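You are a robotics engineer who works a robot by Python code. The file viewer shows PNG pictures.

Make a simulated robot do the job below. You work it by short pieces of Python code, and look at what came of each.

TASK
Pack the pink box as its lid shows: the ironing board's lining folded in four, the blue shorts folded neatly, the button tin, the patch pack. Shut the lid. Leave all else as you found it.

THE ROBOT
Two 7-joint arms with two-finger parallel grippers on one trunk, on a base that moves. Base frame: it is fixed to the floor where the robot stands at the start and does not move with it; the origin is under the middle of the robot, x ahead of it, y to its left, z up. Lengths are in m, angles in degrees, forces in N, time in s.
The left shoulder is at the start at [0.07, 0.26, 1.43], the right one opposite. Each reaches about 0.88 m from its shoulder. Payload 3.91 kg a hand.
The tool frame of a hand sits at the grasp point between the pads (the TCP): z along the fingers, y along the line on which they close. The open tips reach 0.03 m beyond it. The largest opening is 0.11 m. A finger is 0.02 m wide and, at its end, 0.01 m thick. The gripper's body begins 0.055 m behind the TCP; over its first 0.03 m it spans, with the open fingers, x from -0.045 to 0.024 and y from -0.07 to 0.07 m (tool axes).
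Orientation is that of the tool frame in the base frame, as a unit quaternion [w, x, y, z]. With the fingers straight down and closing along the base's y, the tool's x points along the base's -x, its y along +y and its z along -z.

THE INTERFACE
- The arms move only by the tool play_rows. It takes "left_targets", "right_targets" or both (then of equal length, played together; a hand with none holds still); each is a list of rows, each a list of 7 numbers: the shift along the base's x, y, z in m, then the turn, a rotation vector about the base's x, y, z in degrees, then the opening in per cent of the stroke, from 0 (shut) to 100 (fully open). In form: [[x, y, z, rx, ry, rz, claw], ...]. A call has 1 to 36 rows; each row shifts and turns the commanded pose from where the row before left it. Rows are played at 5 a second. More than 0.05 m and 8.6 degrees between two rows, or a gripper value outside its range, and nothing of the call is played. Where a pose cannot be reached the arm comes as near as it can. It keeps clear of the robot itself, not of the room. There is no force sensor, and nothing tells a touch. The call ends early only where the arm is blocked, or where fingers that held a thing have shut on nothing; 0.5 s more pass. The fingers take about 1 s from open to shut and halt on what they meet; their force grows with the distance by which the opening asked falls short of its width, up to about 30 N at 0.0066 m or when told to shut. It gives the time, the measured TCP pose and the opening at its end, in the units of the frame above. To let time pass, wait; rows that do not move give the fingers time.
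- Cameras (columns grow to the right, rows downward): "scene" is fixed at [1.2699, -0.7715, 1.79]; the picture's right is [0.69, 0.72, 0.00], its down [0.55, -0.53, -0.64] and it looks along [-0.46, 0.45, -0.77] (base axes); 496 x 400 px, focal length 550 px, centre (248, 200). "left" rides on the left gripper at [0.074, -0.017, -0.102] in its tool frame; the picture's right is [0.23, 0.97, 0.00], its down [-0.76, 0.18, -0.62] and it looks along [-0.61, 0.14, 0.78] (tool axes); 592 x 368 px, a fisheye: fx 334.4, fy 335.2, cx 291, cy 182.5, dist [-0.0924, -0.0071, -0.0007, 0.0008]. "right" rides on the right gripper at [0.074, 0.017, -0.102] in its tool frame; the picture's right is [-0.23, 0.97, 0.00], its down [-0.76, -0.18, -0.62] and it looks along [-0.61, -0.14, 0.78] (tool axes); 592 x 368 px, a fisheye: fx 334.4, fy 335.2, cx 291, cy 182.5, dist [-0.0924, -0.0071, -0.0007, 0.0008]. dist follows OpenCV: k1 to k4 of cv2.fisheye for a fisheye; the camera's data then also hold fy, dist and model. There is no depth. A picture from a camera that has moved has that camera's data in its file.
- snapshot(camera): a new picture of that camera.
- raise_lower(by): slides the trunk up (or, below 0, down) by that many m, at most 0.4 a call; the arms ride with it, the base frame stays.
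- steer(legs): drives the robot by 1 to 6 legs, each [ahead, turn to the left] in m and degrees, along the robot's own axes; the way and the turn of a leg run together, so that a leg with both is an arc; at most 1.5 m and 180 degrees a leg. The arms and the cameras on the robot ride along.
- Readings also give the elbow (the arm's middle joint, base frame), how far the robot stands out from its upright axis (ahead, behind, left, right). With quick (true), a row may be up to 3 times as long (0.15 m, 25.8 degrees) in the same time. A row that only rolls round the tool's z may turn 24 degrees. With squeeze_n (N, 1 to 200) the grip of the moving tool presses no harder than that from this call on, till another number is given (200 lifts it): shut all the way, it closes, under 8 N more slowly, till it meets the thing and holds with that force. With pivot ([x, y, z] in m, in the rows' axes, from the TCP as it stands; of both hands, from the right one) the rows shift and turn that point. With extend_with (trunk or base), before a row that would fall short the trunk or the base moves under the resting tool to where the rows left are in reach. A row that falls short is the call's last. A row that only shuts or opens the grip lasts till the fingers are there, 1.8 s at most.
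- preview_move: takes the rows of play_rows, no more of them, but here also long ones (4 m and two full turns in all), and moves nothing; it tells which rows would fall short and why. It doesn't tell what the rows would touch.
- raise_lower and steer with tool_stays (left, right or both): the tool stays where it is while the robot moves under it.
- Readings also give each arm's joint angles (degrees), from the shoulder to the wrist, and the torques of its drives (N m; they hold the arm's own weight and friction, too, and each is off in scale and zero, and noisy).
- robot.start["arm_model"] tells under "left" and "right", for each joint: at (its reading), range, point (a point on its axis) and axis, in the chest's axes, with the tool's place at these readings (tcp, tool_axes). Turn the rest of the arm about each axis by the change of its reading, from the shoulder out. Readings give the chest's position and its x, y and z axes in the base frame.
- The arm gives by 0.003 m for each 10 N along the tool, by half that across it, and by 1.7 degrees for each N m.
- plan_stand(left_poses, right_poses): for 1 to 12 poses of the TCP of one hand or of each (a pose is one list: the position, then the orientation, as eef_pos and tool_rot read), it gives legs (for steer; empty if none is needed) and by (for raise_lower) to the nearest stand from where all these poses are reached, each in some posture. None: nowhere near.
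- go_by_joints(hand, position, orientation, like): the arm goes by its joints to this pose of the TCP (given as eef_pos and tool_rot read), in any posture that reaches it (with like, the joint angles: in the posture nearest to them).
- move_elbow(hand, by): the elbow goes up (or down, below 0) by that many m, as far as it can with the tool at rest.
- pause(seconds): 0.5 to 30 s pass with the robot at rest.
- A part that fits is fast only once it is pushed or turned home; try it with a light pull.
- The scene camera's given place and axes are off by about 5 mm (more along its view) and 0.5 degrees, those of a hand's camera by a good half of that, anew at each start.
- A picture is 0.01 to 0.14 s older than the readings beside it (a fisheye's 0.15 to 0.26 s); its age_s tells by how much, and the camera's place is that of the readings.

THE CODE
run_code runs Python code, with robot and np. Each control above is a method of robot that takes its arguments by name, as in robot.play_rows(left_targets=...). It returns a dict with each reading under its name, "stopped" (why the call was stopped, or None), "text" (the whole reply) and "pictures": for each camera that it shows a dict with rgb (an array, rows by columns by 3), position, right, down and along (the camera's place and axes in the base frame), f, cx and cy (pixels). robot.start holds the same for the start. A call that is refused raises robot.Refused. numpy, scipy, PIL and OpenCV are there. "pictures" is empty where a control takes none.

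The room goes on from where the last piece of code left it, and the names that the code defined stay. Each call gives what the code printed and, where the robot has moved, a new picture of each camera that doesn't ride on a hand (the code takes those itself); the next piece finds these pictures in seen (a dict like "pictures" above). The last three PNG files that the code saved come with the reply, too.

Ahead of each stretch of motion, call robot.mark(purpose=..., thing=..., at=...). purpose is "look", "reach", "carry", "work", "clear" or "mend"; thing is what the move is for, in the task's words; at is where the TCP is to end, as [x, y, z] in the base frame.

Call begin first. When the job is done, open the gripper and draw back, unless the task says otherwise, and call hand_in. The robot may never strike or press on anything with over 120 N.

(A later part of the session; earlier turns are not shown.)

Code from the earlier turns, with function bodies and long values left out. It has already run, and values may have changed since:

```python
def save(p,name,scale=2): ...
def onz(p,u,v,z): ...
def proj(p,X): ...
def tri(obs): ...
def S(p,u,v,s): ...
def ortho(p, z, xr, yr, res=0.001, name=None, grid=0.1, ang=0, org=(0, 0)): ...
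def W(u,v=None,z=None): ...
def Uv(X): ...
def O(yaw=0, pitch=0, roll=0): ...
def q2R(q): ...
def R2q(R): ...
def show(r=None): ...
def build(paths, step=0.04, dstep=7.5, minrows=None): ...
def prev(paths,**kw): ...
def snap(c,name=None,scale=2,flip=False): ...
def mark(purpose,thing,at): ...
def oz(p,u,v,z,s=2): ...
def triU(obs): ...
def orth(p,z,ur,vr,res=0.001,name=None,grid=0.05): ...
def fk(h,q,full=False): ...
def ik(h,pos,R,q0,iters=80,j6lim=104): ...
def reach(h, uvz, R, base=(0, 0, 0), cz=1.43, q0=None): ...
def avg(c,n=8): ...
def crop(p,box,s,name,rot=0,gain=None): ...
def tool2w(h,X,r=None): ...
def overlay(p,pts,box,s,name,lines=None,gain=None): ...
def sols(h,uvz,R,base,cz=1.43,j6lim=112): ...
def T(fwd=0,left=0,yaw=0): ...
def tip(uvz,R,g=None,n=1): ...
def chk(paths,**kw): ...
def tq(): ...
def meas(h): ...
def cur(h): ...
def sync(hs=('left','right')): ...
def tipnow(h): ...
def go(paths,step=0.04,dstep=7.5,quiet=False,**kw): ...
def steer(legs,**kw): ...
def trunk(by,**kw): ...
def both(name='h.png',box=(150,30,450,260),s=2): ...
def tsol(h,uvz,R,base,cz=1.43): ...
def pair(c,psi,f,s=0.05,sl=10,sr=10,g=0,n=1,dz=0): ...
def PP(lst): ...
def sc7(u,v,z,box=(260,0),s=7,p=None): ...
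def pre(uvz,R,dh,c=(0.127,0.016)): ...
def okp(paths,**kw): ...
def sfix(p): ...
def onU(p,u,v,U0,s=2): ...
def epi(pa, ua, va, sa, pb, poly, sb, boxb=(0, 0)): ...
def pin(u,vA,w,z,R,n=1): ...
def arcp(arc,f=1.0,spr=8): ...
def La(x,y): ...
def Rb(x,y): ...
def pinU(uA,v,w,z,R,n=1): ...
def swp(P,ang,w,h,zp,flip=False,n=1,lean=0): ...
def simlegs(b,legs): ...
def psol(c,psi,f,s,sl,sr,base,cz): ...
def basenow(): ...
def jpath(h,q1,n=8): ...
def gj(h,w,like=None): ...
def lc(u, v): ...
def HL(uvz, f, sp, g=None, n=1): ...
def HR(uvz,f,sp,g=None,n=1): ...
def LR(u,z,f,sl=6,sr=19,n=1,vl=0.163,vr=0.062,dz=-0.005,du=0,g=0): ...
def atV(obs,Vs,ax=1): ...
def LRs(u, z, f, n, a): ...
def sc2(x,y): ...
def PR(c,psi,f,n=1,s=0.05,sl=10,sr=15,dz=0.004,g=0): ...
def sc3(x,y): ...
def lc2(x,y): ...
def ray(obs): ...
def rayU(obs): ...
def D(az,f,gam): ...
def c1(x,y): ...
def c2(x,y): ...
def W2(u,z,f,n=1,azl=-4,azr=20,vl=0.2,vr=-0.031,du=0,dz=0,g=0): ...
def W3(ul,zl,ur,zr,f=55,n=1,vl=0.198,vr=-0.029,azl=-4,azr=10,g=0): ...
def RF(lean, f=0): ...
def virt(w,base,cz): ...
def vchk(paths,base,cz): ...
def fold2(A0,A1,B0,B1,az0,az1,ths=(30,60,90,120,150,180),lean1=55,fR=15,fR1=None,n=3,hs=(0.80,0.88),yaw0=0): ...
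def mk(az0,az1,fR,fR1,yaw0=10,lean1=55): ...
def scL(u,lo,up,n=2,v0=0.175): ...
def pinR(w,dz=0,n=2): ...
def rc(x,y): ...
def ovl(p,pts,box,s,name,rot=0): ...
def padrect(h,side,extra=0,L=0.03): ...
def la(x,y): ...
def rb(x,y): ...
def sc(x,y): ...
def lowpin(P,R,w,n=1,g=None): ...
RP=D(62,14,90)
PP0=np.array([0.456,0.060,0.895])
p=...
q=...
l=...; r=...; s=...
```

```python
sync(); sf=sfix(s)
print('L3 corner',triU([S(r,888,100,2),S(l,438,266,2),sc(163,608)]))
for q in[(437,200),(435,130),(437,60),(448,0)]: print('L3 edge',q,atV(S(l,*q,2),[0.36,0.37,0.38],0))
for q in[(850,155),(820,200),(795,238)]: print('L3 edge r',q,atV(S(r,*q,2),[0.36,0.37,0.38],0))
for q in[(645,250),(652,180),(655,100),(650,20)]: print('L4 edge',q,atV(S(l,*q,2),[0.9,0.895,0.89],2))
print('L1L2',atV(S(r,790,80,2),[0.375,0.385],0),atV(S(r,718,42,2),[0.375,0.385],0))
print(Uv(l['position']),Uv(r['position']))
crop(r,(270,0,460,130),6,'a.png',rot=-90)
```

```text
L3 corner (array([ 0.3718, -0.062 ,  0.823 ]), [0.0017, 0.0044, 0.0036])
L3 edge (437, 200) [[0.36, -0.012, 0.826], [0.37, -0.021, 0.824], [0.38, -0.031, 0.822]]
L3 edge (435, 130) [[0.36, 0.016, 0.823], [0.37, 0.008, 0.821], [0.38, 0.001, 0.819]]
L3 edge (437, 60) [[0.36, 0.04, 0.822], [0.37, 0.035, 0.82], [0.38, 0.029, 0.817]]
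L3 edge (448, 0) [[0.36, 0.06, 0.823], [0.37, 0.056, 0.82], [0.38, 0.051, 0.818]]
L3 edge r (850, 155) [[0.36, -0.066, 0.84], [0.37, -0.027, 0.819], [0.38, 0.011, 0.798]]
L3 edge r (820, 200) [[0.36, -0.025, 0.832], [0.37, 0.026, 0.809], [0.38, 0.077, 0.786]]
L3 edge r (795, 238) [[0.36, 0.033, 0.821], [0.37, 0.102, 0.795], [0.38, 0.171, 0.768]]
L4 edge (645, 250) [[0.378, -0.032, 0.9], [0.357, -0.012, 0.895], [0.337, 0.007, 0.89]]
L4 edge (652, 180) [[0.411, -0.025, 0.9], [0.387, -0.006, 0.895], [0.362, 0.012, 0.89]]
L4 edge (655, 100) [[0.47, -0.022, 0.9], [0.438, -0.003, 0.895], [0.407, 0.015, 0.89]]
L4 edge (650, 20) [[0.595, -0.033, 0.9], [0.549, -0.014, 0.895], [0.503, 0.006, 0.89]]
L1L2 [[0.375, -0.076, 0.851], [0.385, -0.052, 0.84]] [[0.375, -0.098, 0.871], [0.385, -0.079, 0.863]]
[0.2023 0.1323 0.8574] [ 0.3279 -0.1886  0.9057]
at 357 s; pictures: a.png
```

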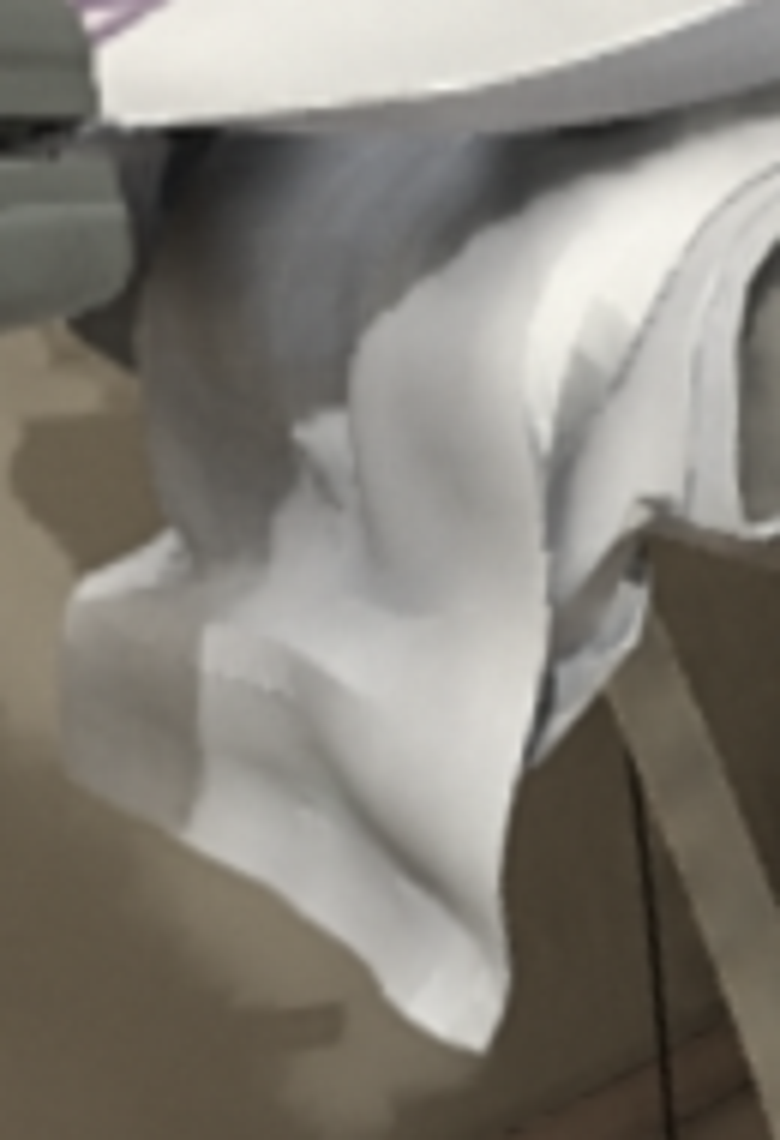

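```python
RL=D(-14,88,-90)
def scL(u,lo,up,n=2,v0=-0.017,uref=0.376): return tip((u,v0-(u-uref)*0.1,(lo+up)/2),RL,min(100,(up-lo)/0.11*100),n)
p={'left':[scL(0.34,0.815,0.925,3),scL(0.393,0.815,0.925,3),scL(0.387,0.830,0.935,2),scL(0.366,0.853,0.935,3),scL(0.350,0.876,0.93,3),scL(0.362,0.882,0.92,2),scL(0.377,0.884,0.915,3)]}
if chk(p):
    go(p)
    l=avg('left',4); r=avg('right',4); s=avg('scene',6); crop(l,(200,20,440,260),5,'l.png',rot=90); crop(r,(200,0,460,220),5,'r.png',rot=-90); crop(s,(250,0,360,75),10,'sc.png')
```

```text
19 rows: every row is in reach
t 361.2 stopped None base [-0.1504 -0.0833] 27.9 chest z 1.3387
  left UVz [ 0.3483 -0.01    0.8997] ypr [-103.8   -0.1   87.8] w 0.0303 j [24.3, -1.2, -88.2, 70.1, 40.4, -6.1, -60.4] elb [-0.0514  0.2203  0.995 ]
  right UVz [ 0.3382 -0.0616  0.9049] ypr [140.    0.  -79.8] w 0.0015 j [10.8, 45.3, -78.9, 108.8, 49.7, -11.1, -59.1] elb [ 0.2035 -0.4694  1.057 ]
  tips [ 0.3774 -0.0171  0.8986] [ 0.3571 -0.039   0.8996] meas-cmd [array([ 0.4, -0.1, -0.8]), array([-0.1,  0.3,  0.1])]
at 361 s; pictures: scene, l.png, r.png, sc.png
```

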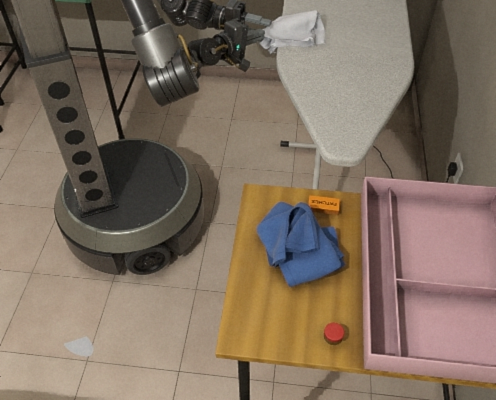

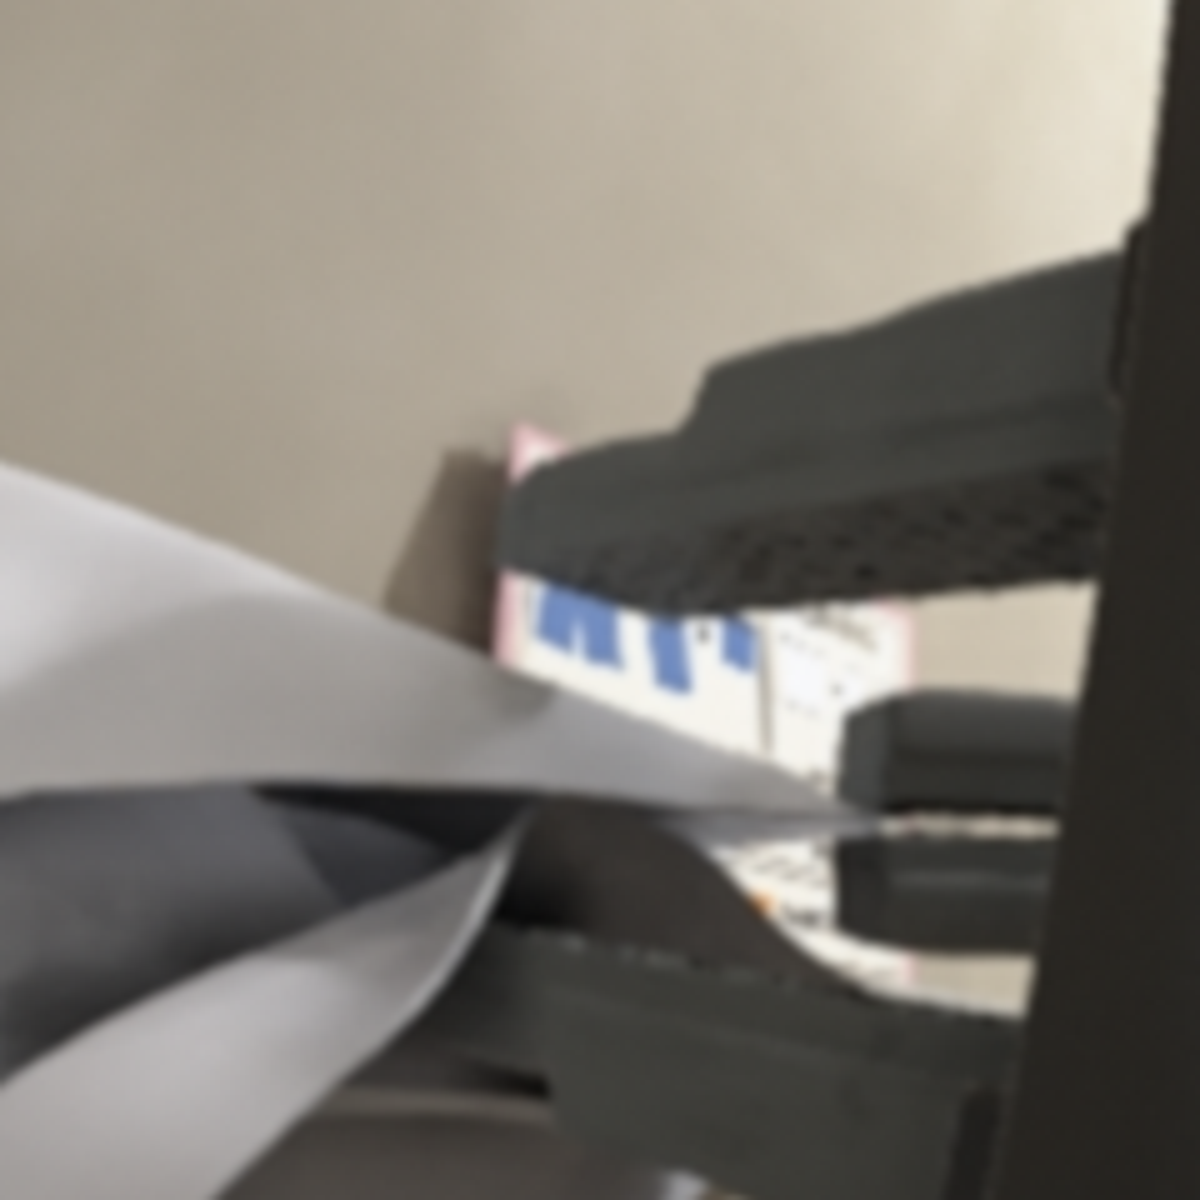

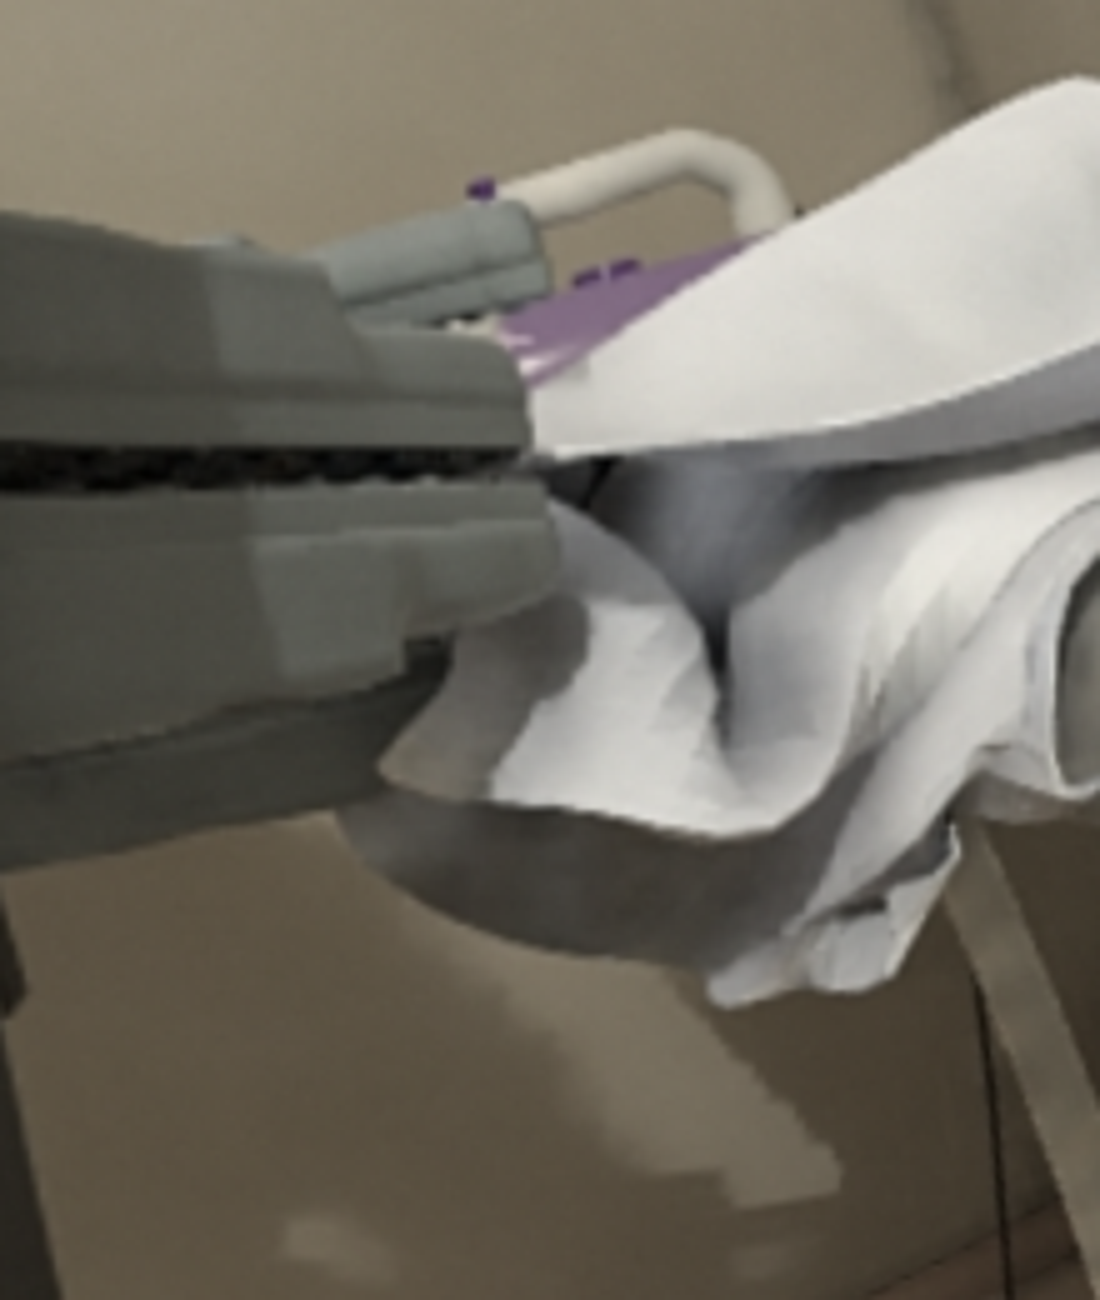

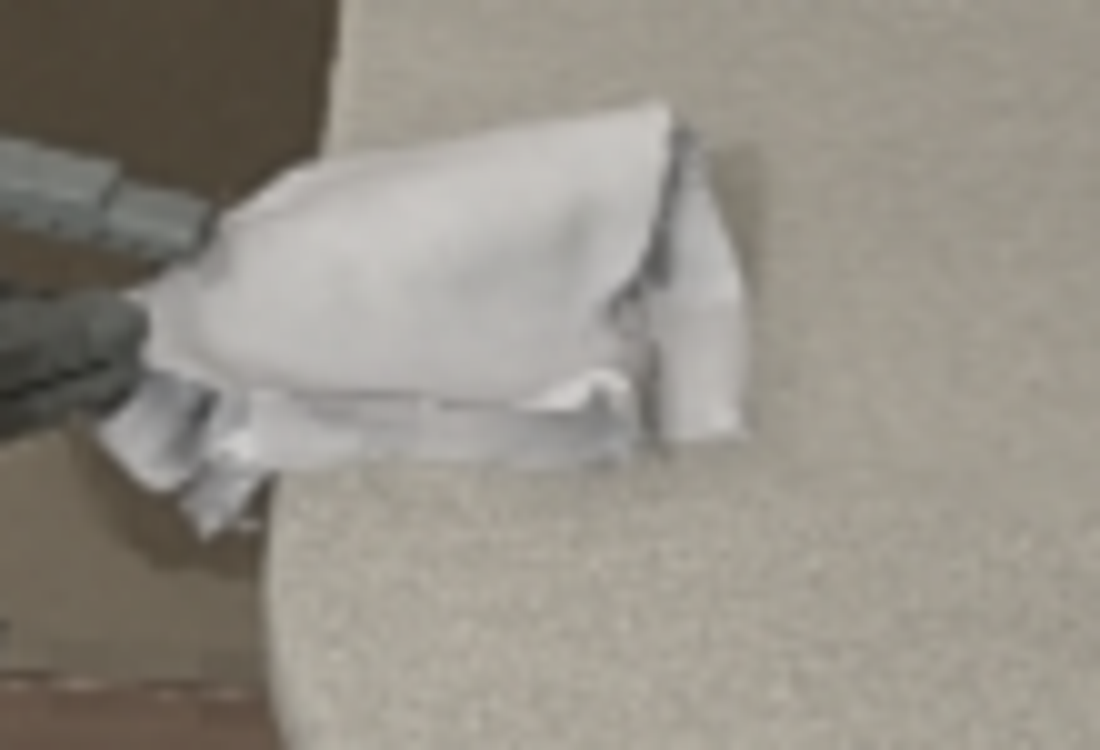

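```python
R50=D(50,80,90)
p={'left':[scL(0.379,0.890,0.905,2),scL(0.379,0.897,0.897,3),scL(0.379,0.897,0.897,3),scL(0.379,0.897,0.897,3),scL(0.379,0.897,0.897,3),tip((0.379,-0.005,0.925),D(-10,88,-80),0,3)],
   'right':[tip((0.358,-0.04,0.90),R50,0),tip((0.358,-0.04,0.899),R50,0),tip((0.358,-0.04,0.899),R50,0),tip((0.358,-0.04,0.90),R50,22),tip((0.335,-0.068,0.898),D(46,82,90),35),tip((0.315,-0.075,0.885),D(34,86,90),70)]}
if chk(p):
    go(p)
    l=avg('left',4); r=avg('right',4); s=avg('scene',6); crop(l,(200,0,440,240),5,'l.png',rot=90); crop(r,(180,0,460,220),5,'r.png',rot=-90); crop(s,(250,0,360,75),10,'sc.png')
```

```text
17 rows: every row is in reach
t 367.2 stopped None base [-0.1504 -0.0833] 27.9 chest z 1.339
  left UVz [0.3501 0.0001 0.925 ] ypr [-99.4   9.9  87.8] w 0.0022 j [22.5, -0.9, -84.2, 75.9, 41.5, -9.8, -56.5] elb [-0.0598  0.2195  0.991 ]
  right UVz [ 0.2903 -0.0915  0.8868] ypr [123.9  -0.3 -86.1] w 0.077 j [-2.5, 33.7, -75.5, 104.0, 69.7, -2.7, -70.2] elb [ 0.1152 -0.4443  1.008 ]
  tips [ 0.3797 -0.0049  0.9239] [ 0.3151 -0.0749  0.8848] meas-cmd [array([ 0.7, -0.1, -1. ]), array([ 0.1,  0.2, -0.3])]
at 367 s; pictures: scene, l.png, r.png, sc.png
```

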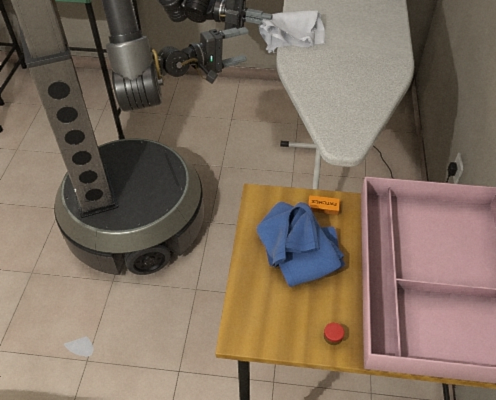

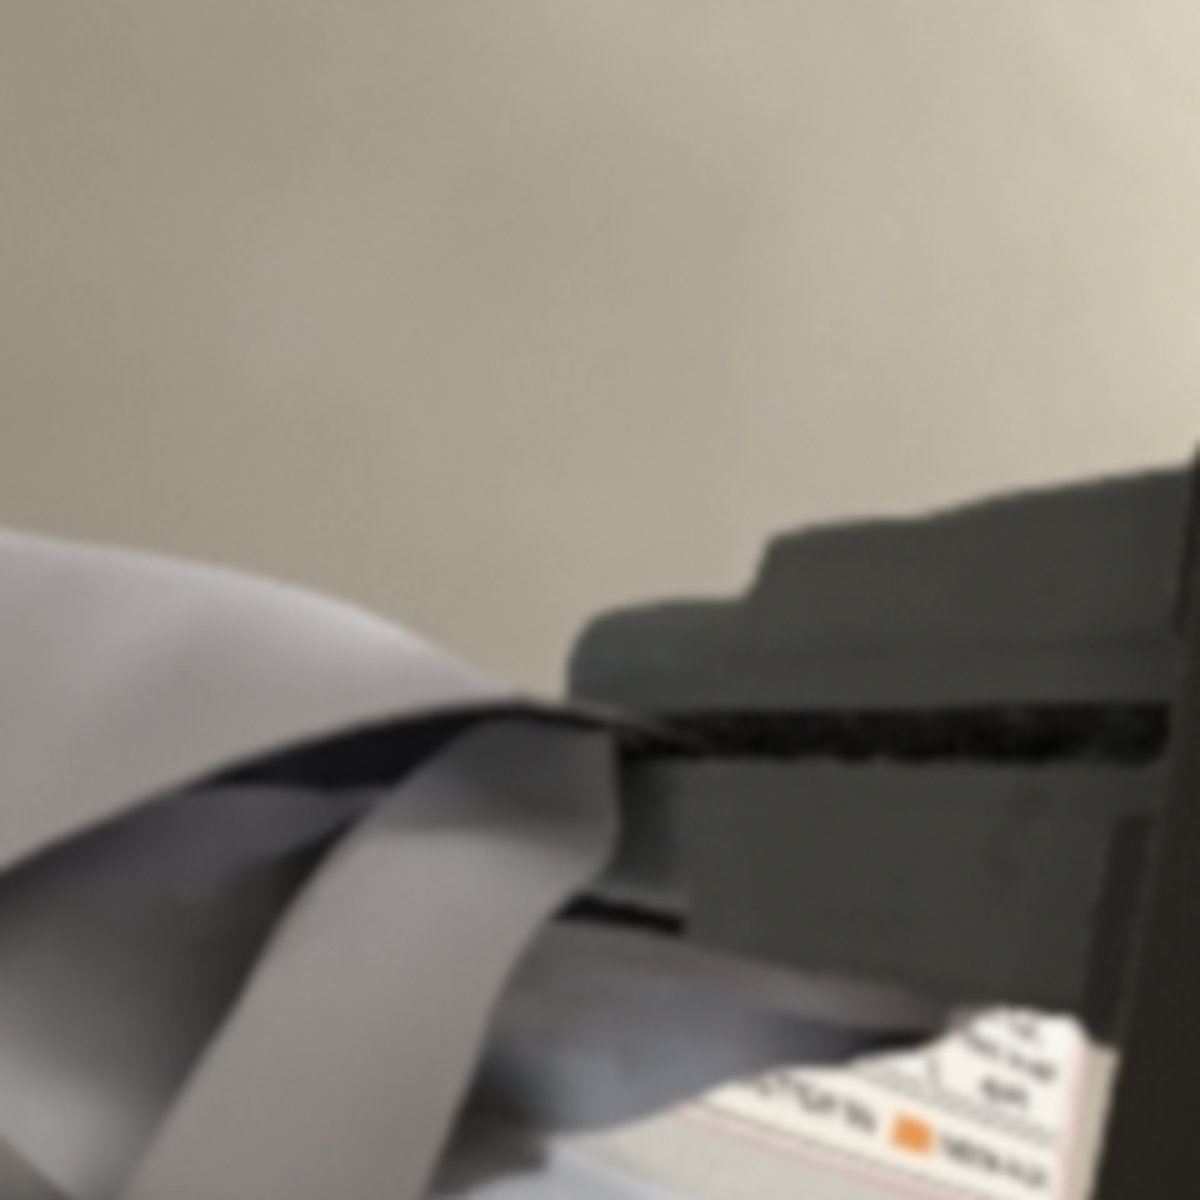

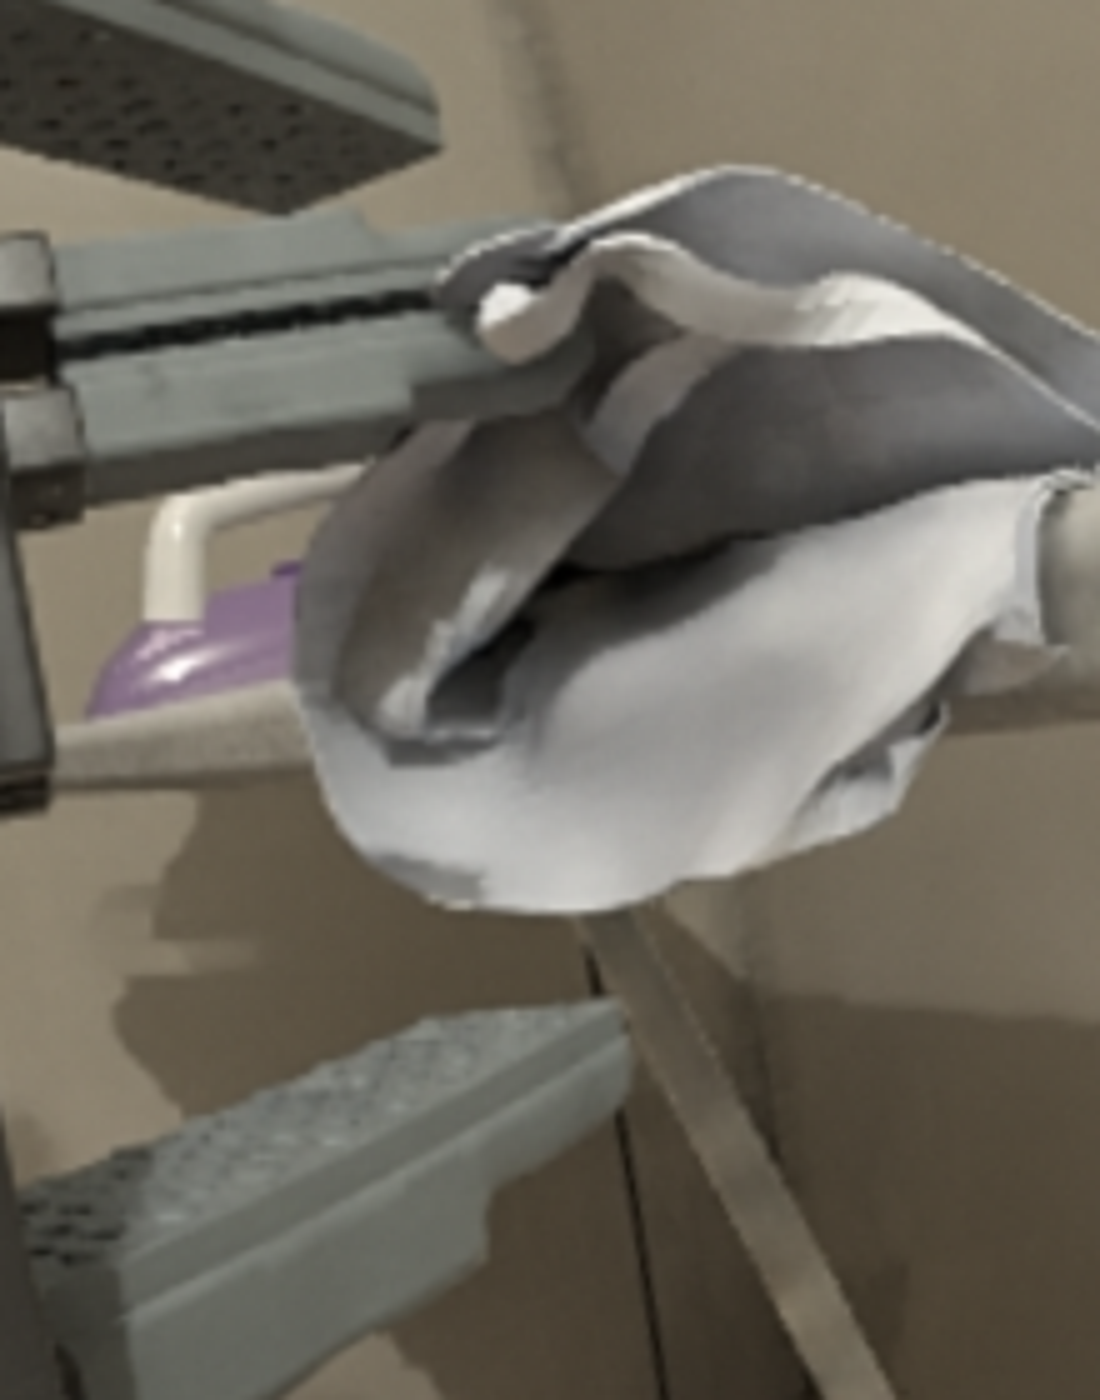

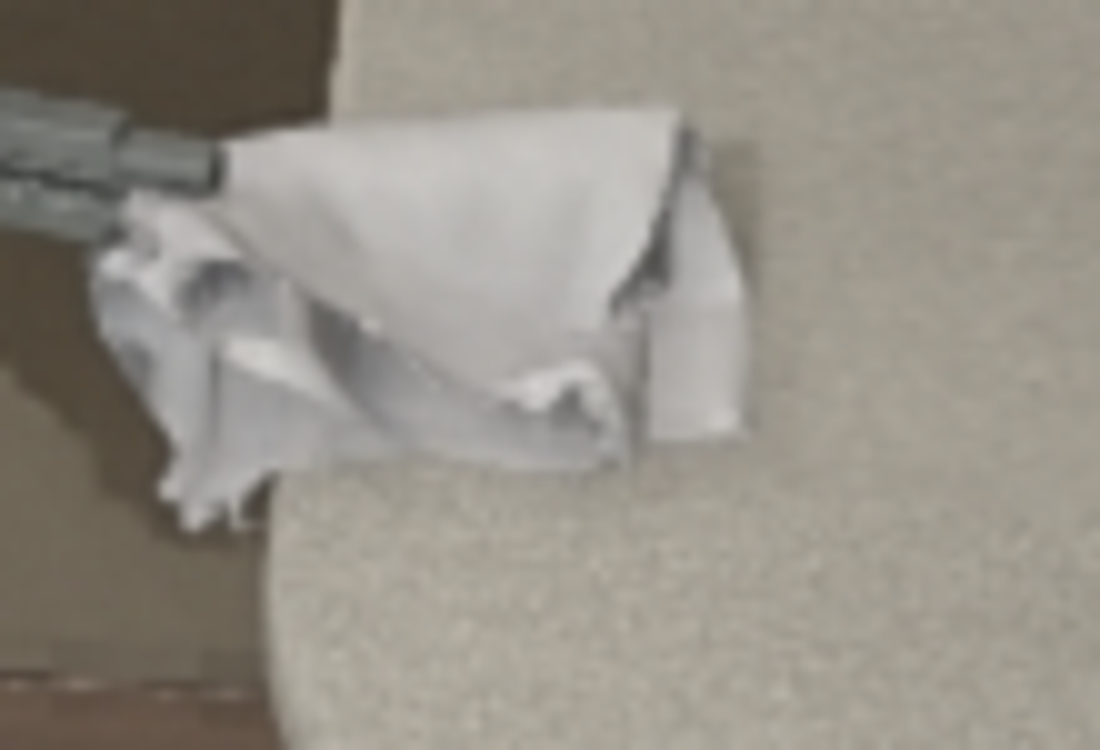

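```python
sf=sfix(s)
def rq(x,y): return (r,180+y/5-0.5,(1100-x)/5-0.5)
print(triU([rq(720,872),sc(165,492)]),triU([rq(895,808),sc(195,528)]),triU([rq(1062,655),sc(243,522)]),triU([rq(500,910),sc(115,365)]))
p={'left':[tip((0.383,0.02,0.955),D(-5,88,-60),0,3),tip((0.387,0.055,0.975),D(0,88,-25),0,4)],
   'right':[tip((0.32,-0.068,0.88),D(28,87,90),70),tip((0.33,-0.06,0.872),D(22,88,90),70)]}
if chk(p):
    go(p)
    r=avg('right',4); s=avg('scene',6); sf=sfix(s); crop(r,(180,0,460,220),5,'r.png',rot=-90); crop(s,(250,0,360,75),10,'sc.png')
```

```text
(array([ 0.3662, -0.0335,  0.8406]), [0.0004, 0.0004]) (array([ 0.3771, -0.058 ,  0.8458]), [0.0006, 0.0006]) (array([ 0.3924, -0.0762,  0.8602]), [0.0018, 0.0018]) (array([0.3511, 0.0143, 0.8426]), [0.0087, 0.0087])
8 rows: every row is in reach
t 369.4 stopped None base [-0.1504 -0.0833] 27.9 chest z 1.3386
  left UVz [0.3576 0.055  0.9748] ypr [-86.1  64.9  85.5] w 0.0022 j [15.3, -1.1, -67.2, 87.5, 37.9, -13.9, -17.1] elb [-0.0923  0.2022  0.977 ]
  right UVz [ 0.3021 -0.0706  0.8732] ypr [111.7  -0.1 -88. ] w 0.077 j [-7.6, 19.9, -61.5, 95.9, 68.9, 1.1, -74.9] elb [ 0.0535 -0.3856  0.975 ]
  tips [0.3876 0.0549 0.9738] [ 0.33   -0.0595  0.8722] meas-cmd [array([ 0.6, -0. , -1.2]), array([-0.1,  0.6,  0.2])]
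at 370 s; pictures: scene, r.png, sc.png
```

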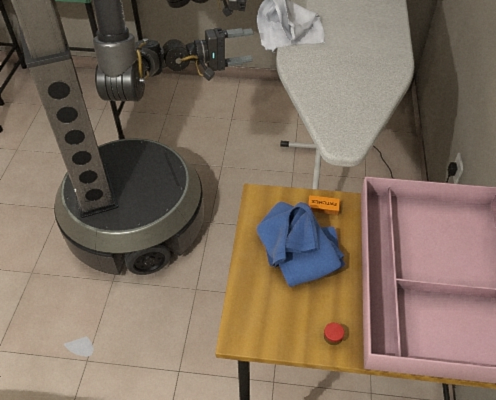

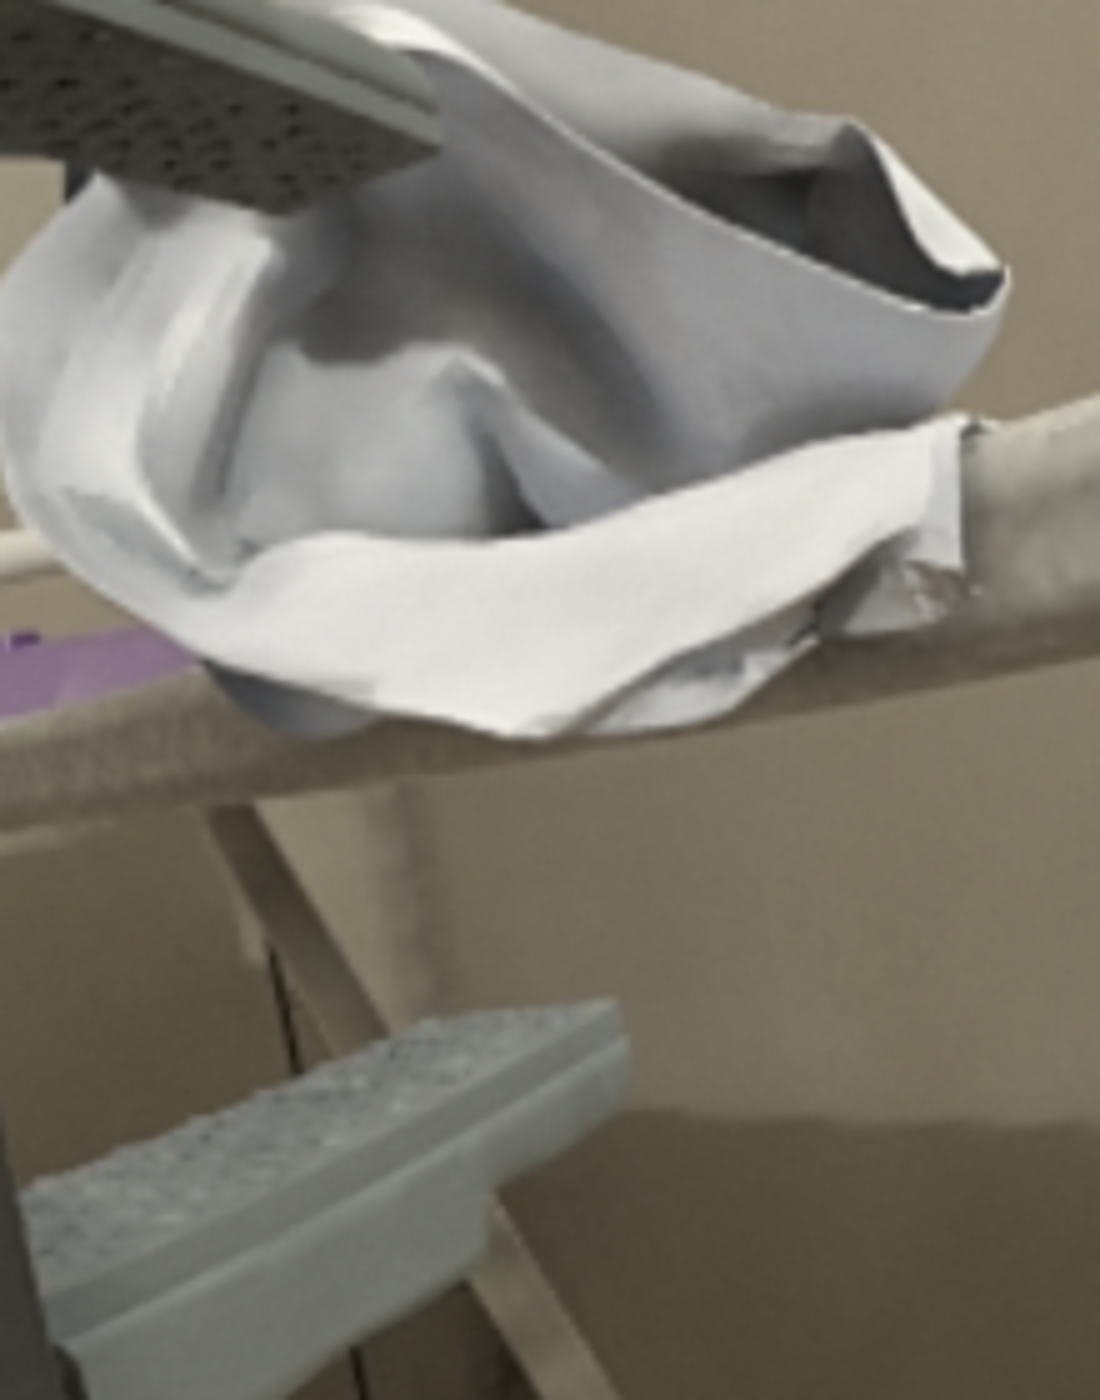

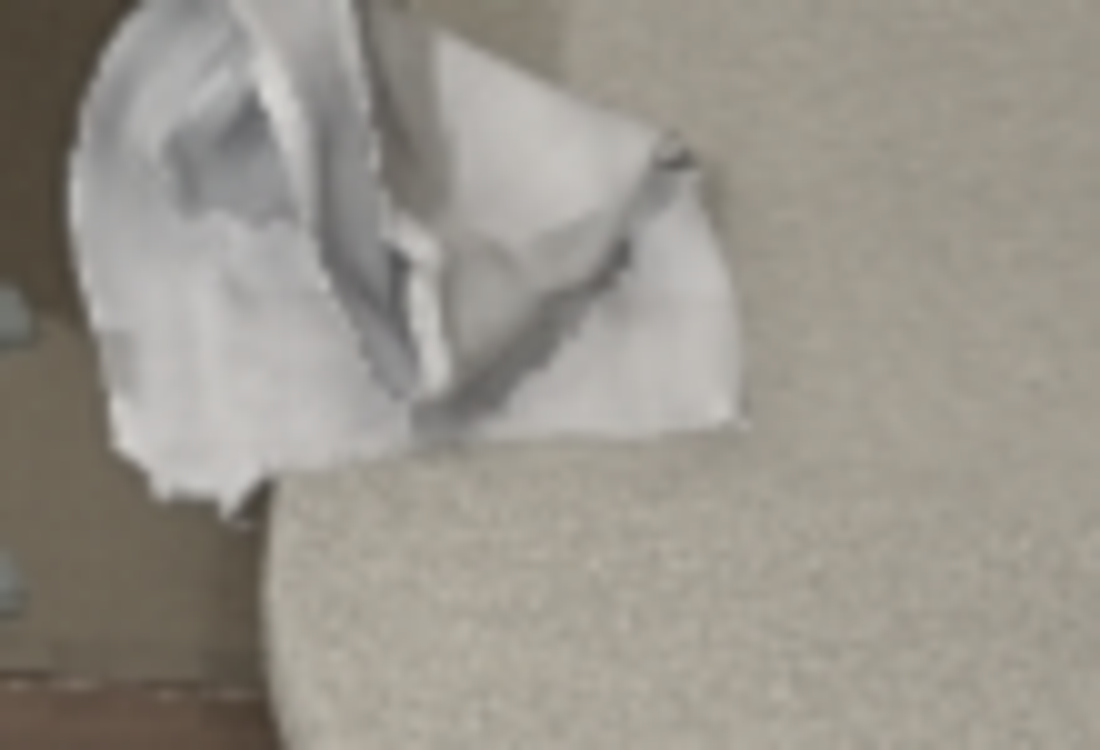

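```python
r=avg('right',12)
crop(r,(255,10,340,150),9,'a.png',rot=-90,gain=(50,245))
print(Uv(r['position']))
for nm,q in[('L2 corner edge',(520,738)),('dog low',(700,728)),('dog tip',(815,645)),('L1 low r',(950,635)),('L1 low l',(830,632)),('L1 right',(965,590)),('L1 left',(320,738)),('board under',(900,690)),('board under2',(400,778)),('board top',(1050,412))]:
    print(nm,atV(rq(*q),[0.36,0.375,0.39,0.40],0))
print(triU([rq(520,738),sc(112,442)]),triU([rq(700,728),sc(160,497)]),triU([rq(965,590),sc(232,520)]))
```

```text
[ 0.2341 -0.1772  0.8597]
L2 corner edge [[0.36, -0.03, 0.853], [0.375, -0.013, 0.853], [0.39, 0.005, 0.852], [0.4, 0.017, 0.851]]
dog low [[0.36, -0.059, 0.851], [0.375, -0.045, 0.85], [0.39, -0.031, 0.849], [0.4, -0.021, 0.848]]
dog tip [[0.36, -0.076, 0.857], [0.375, -0.064, 0.856], [0.39, -0.052, 0.856], [0.4, -0.044, 0.856]]
L1 low r [[0.36, -0.093, 0.855], [0.375, -0.083, 0.854], [0.39, -0.072, 0.854], [0.4, -0.066, 0.853]]
L1 low l [[0.36, -0.079, 0.858], [0.375, -0.067, 0.857], [0.39, -0.055, 0.857], [0.4, -0.047, 0.857]]
L1 right [[0.36, -0.095, 0.859], [0.375, -0.086, 0.858], [0.39, -0.076, 0.858], [0.4, -0.069, 0.858]]
L1 left [[0.36, 0.011, 0.858], [0.375, 0.033, 0.858], [0.39, 0.055, 0.857], [0.4, 0.07, 0.857]]
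board under [[0.36, -0.086, 0.851], [0.375, -0.075, 0.85], [0.39, -0.064, 0.849], [0.4, -0.056, 0.848]]
board under2 [[0.36, -0.006, 0.851], [0.375, 0.015, 0.85], [0.39, 0.035, 0.849], [0.4, 0.049, 0.848]]
board top [[0.36, -0.109, 0.871], [0.375, -0.101, 0.873], [0.39, -0.092, 0.874], [0.4, -0.087, 0.875]]
(array([ 0.3518, -0.0366,  0.8558]), [0.003, 0.003]) (array([ 0.3664, -0.0521,  0.8511]), [0.0009, 0.0009]) (array([ 0.3891, -0.075 ,  0.8597]), [0.0018, 0.0018])
at 370 s; pictures: a.png
```

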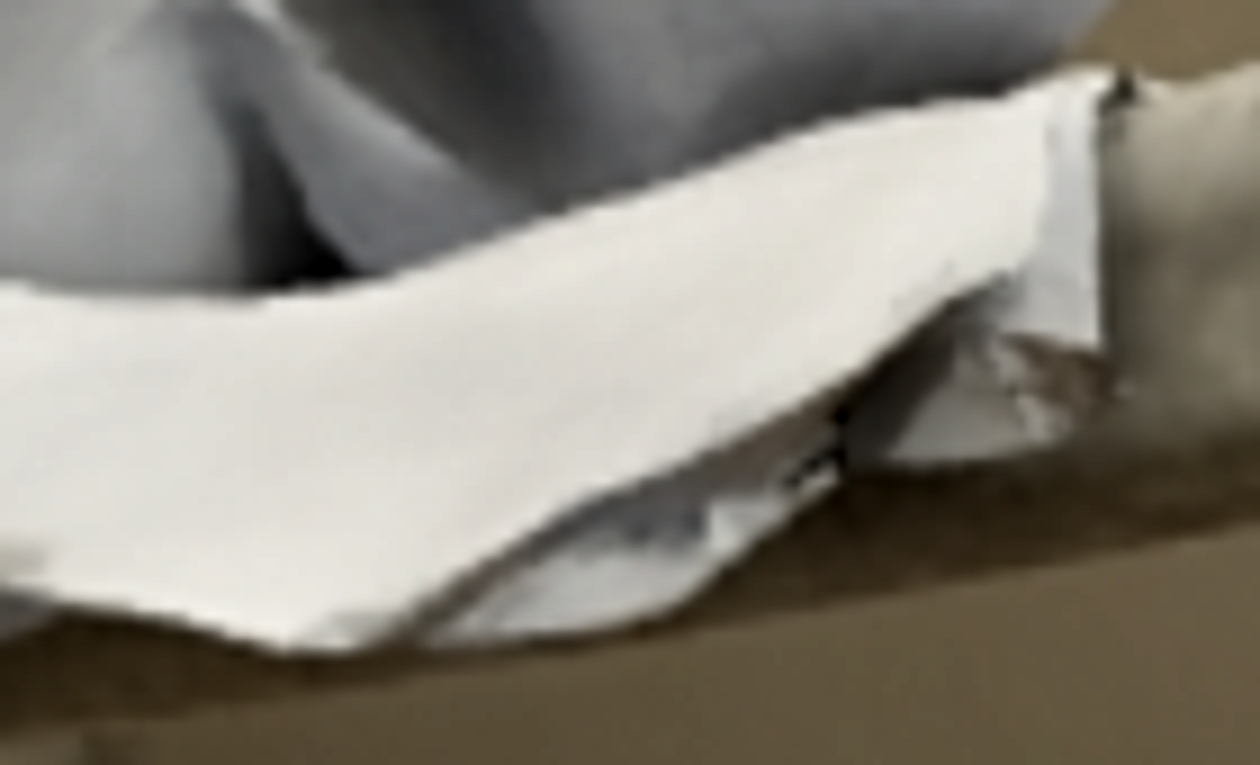

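```python
RRr=D(15,85,90)
def scR(u,lo,up,n=2,v0=-0.036,uref=0.385):
    return tip((u-(up-lo)/2*np.sin(np.radians(5)),v0+(u-uref)*0.1,(lo+up)/2),RRr,min(100,(up-lo)/0.11*100),n)
mark('mend',"ironing board's lining",(0.35,-0.045,0.88))
p={'right':[scR(0.37,0.822,0.897,3),scR(0.424,0.820,0.893,3),scR(0.424,0.812,0.881,3),scR(0.403,0.812,0.881,4),scR(0.402,0.818,0.893,2)]}
if chk({'right':p['right']+[scR(0.37,0.88,0.88)]}):
    go(p)
    r=avg('right',6); s=avg('scene',6); sf=sfix(s); crop(r,(200,40,460,260),5,'r.png',rot=-90); crop(s,(250,0,360,75),10,'sc.png')
```

```text
17 rows: every row is in reach
t 372.8 stopped None base [-0.1504 -0.0833] 27.9 chest z 1.3386
  left UVz [0.3578 0.0549 0.975 ] ypr [-86.2  64.8  85.6] w 0.0022 j [15.3, -1.1, -67.2, 87.5, 37.9, -13.9, -17.2] elb [-0.0923  0.2022  0.977 ]
  right UVz [ 0.37   -0.0413  0.858 ] ypr [104.9   0.  -85.1] w 0.0747 j [-0.6, 13.0, -54.5, 85.9, 65.7, -5.4, -73.3] elb [ 0.0754 -0.3246  0.964 ]
  tips [0.3878 0.0548 0.974 ] [ 0.3989 -0.0336  0.8554] meas-cmd [array([ 0.8, -0.1, -1. ]), array([ 0.1,  0.7, -0.1])]
at 373 s; pictures: scene, r.png, sc.png
```

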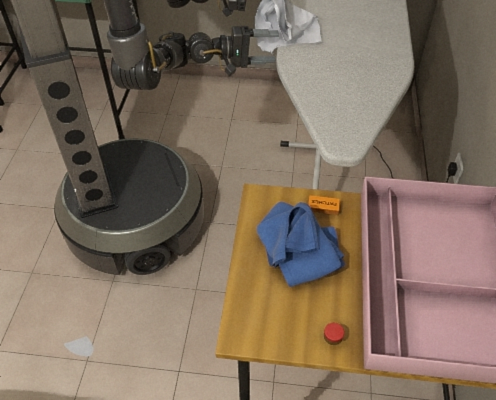

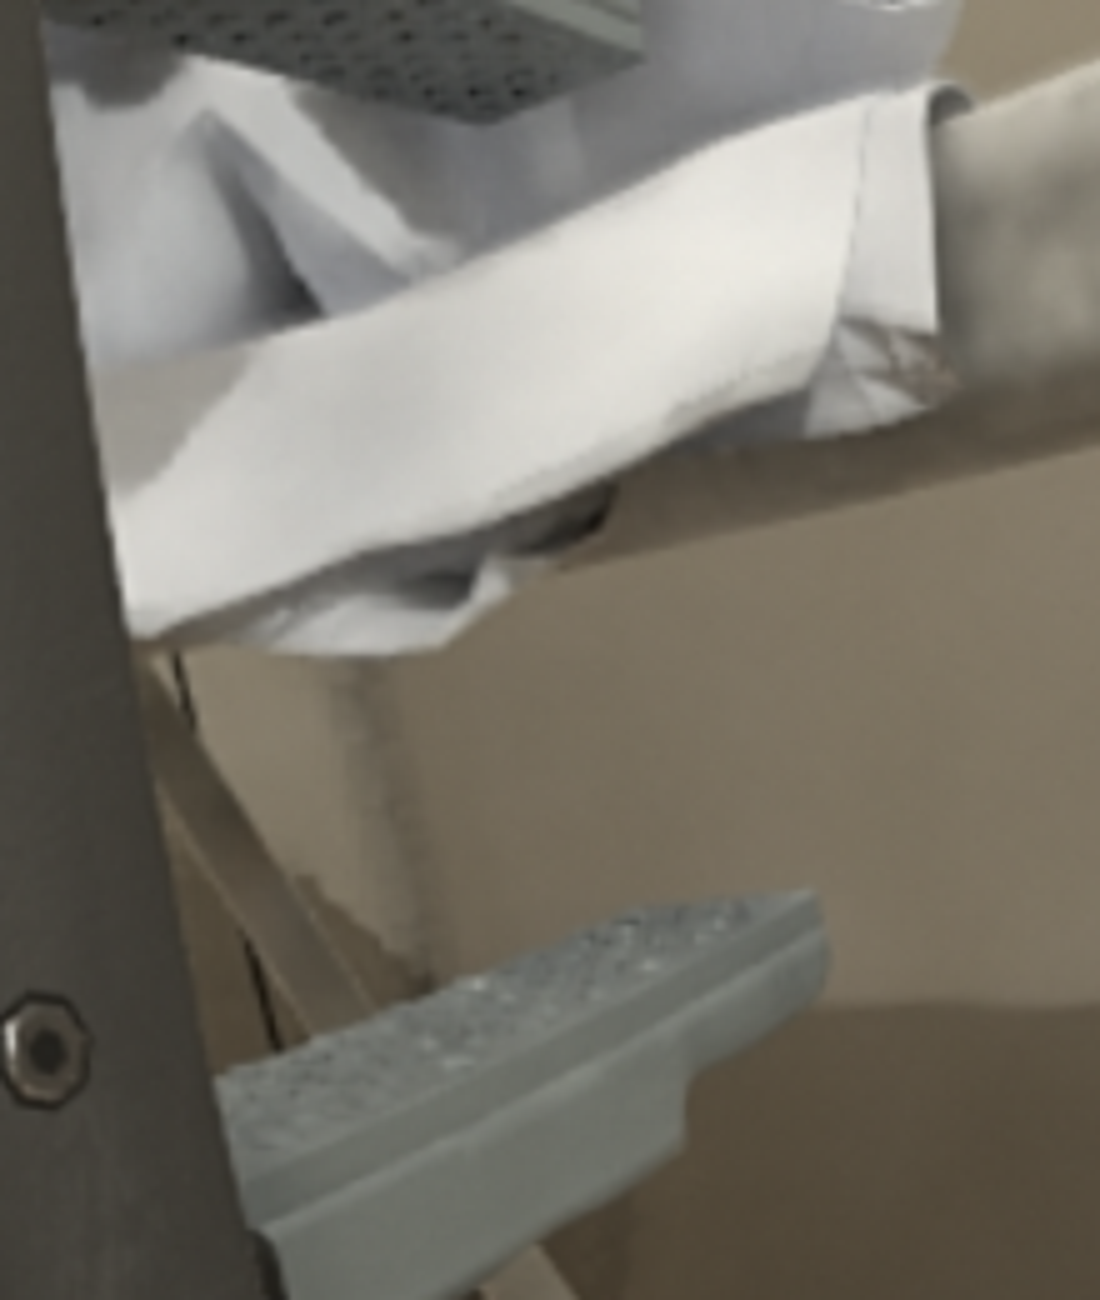

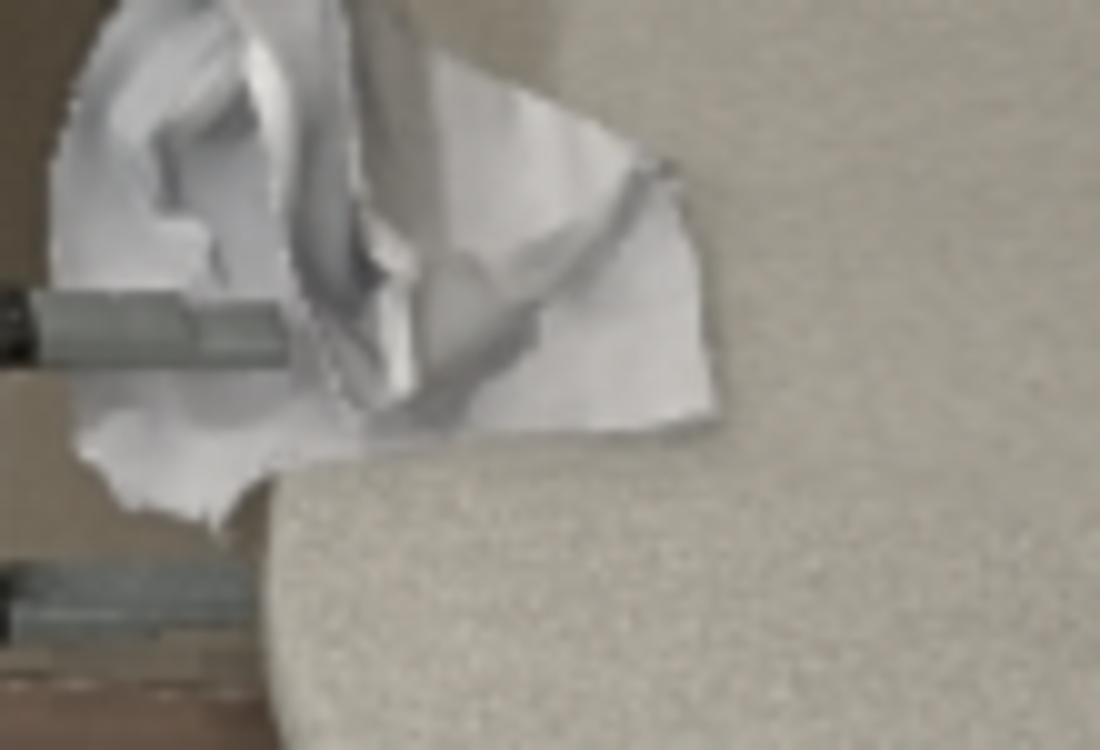

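```python
p={'right':[scR(0.368,0.830,0.905,3),scR(0.367,0.852,0.91,3),scR(0.397,0.850,0.91,4),scR(0.390,0.858,0.91,2),scR(0.381,0.869,0.908,2),scR(0.376,0.878,0.905,2)]}
go(p)
r=avg('right',6); s=avg('scene',6); sf=sfix(s); crop(r,(200,40,460,260),5,'r.png',rot=-90); crop(s,(250,0,360,75),10,'sc.png')
```

```text
t 376.4 stopped None base [-0.1504 -0.0833] 27.9 chest z 1.3384
  left UVz [0.3576 0.0548 0.9751] ypr [-86.2  64.8  85.6] w 0.0022 j [15.3, -1.1, -67.2, 87.5, 37.9, -13.9, -17.2] elb [-0.0923  0.2022  0.977 ]
  right UVz [ 0.3454 -0.0441  0.8943] ypr [105.   -0.1 -85.1] w 0.027 j [-3.0, 14.4, -56.8, 96.9, 69.4, -7.6, -81.8] elb [ 0.0655 -0.3397  0.965 ]
  tips [0.3876 0.0547 0.9741] [ 0.3742 -0.0363  0.8917] meas-cmd [array([ 0.6, -0.2, -0.9]), array([-0.6,  0.6,  0.2])]
at 376 s; pictures: scene, r.png, sc.png
```

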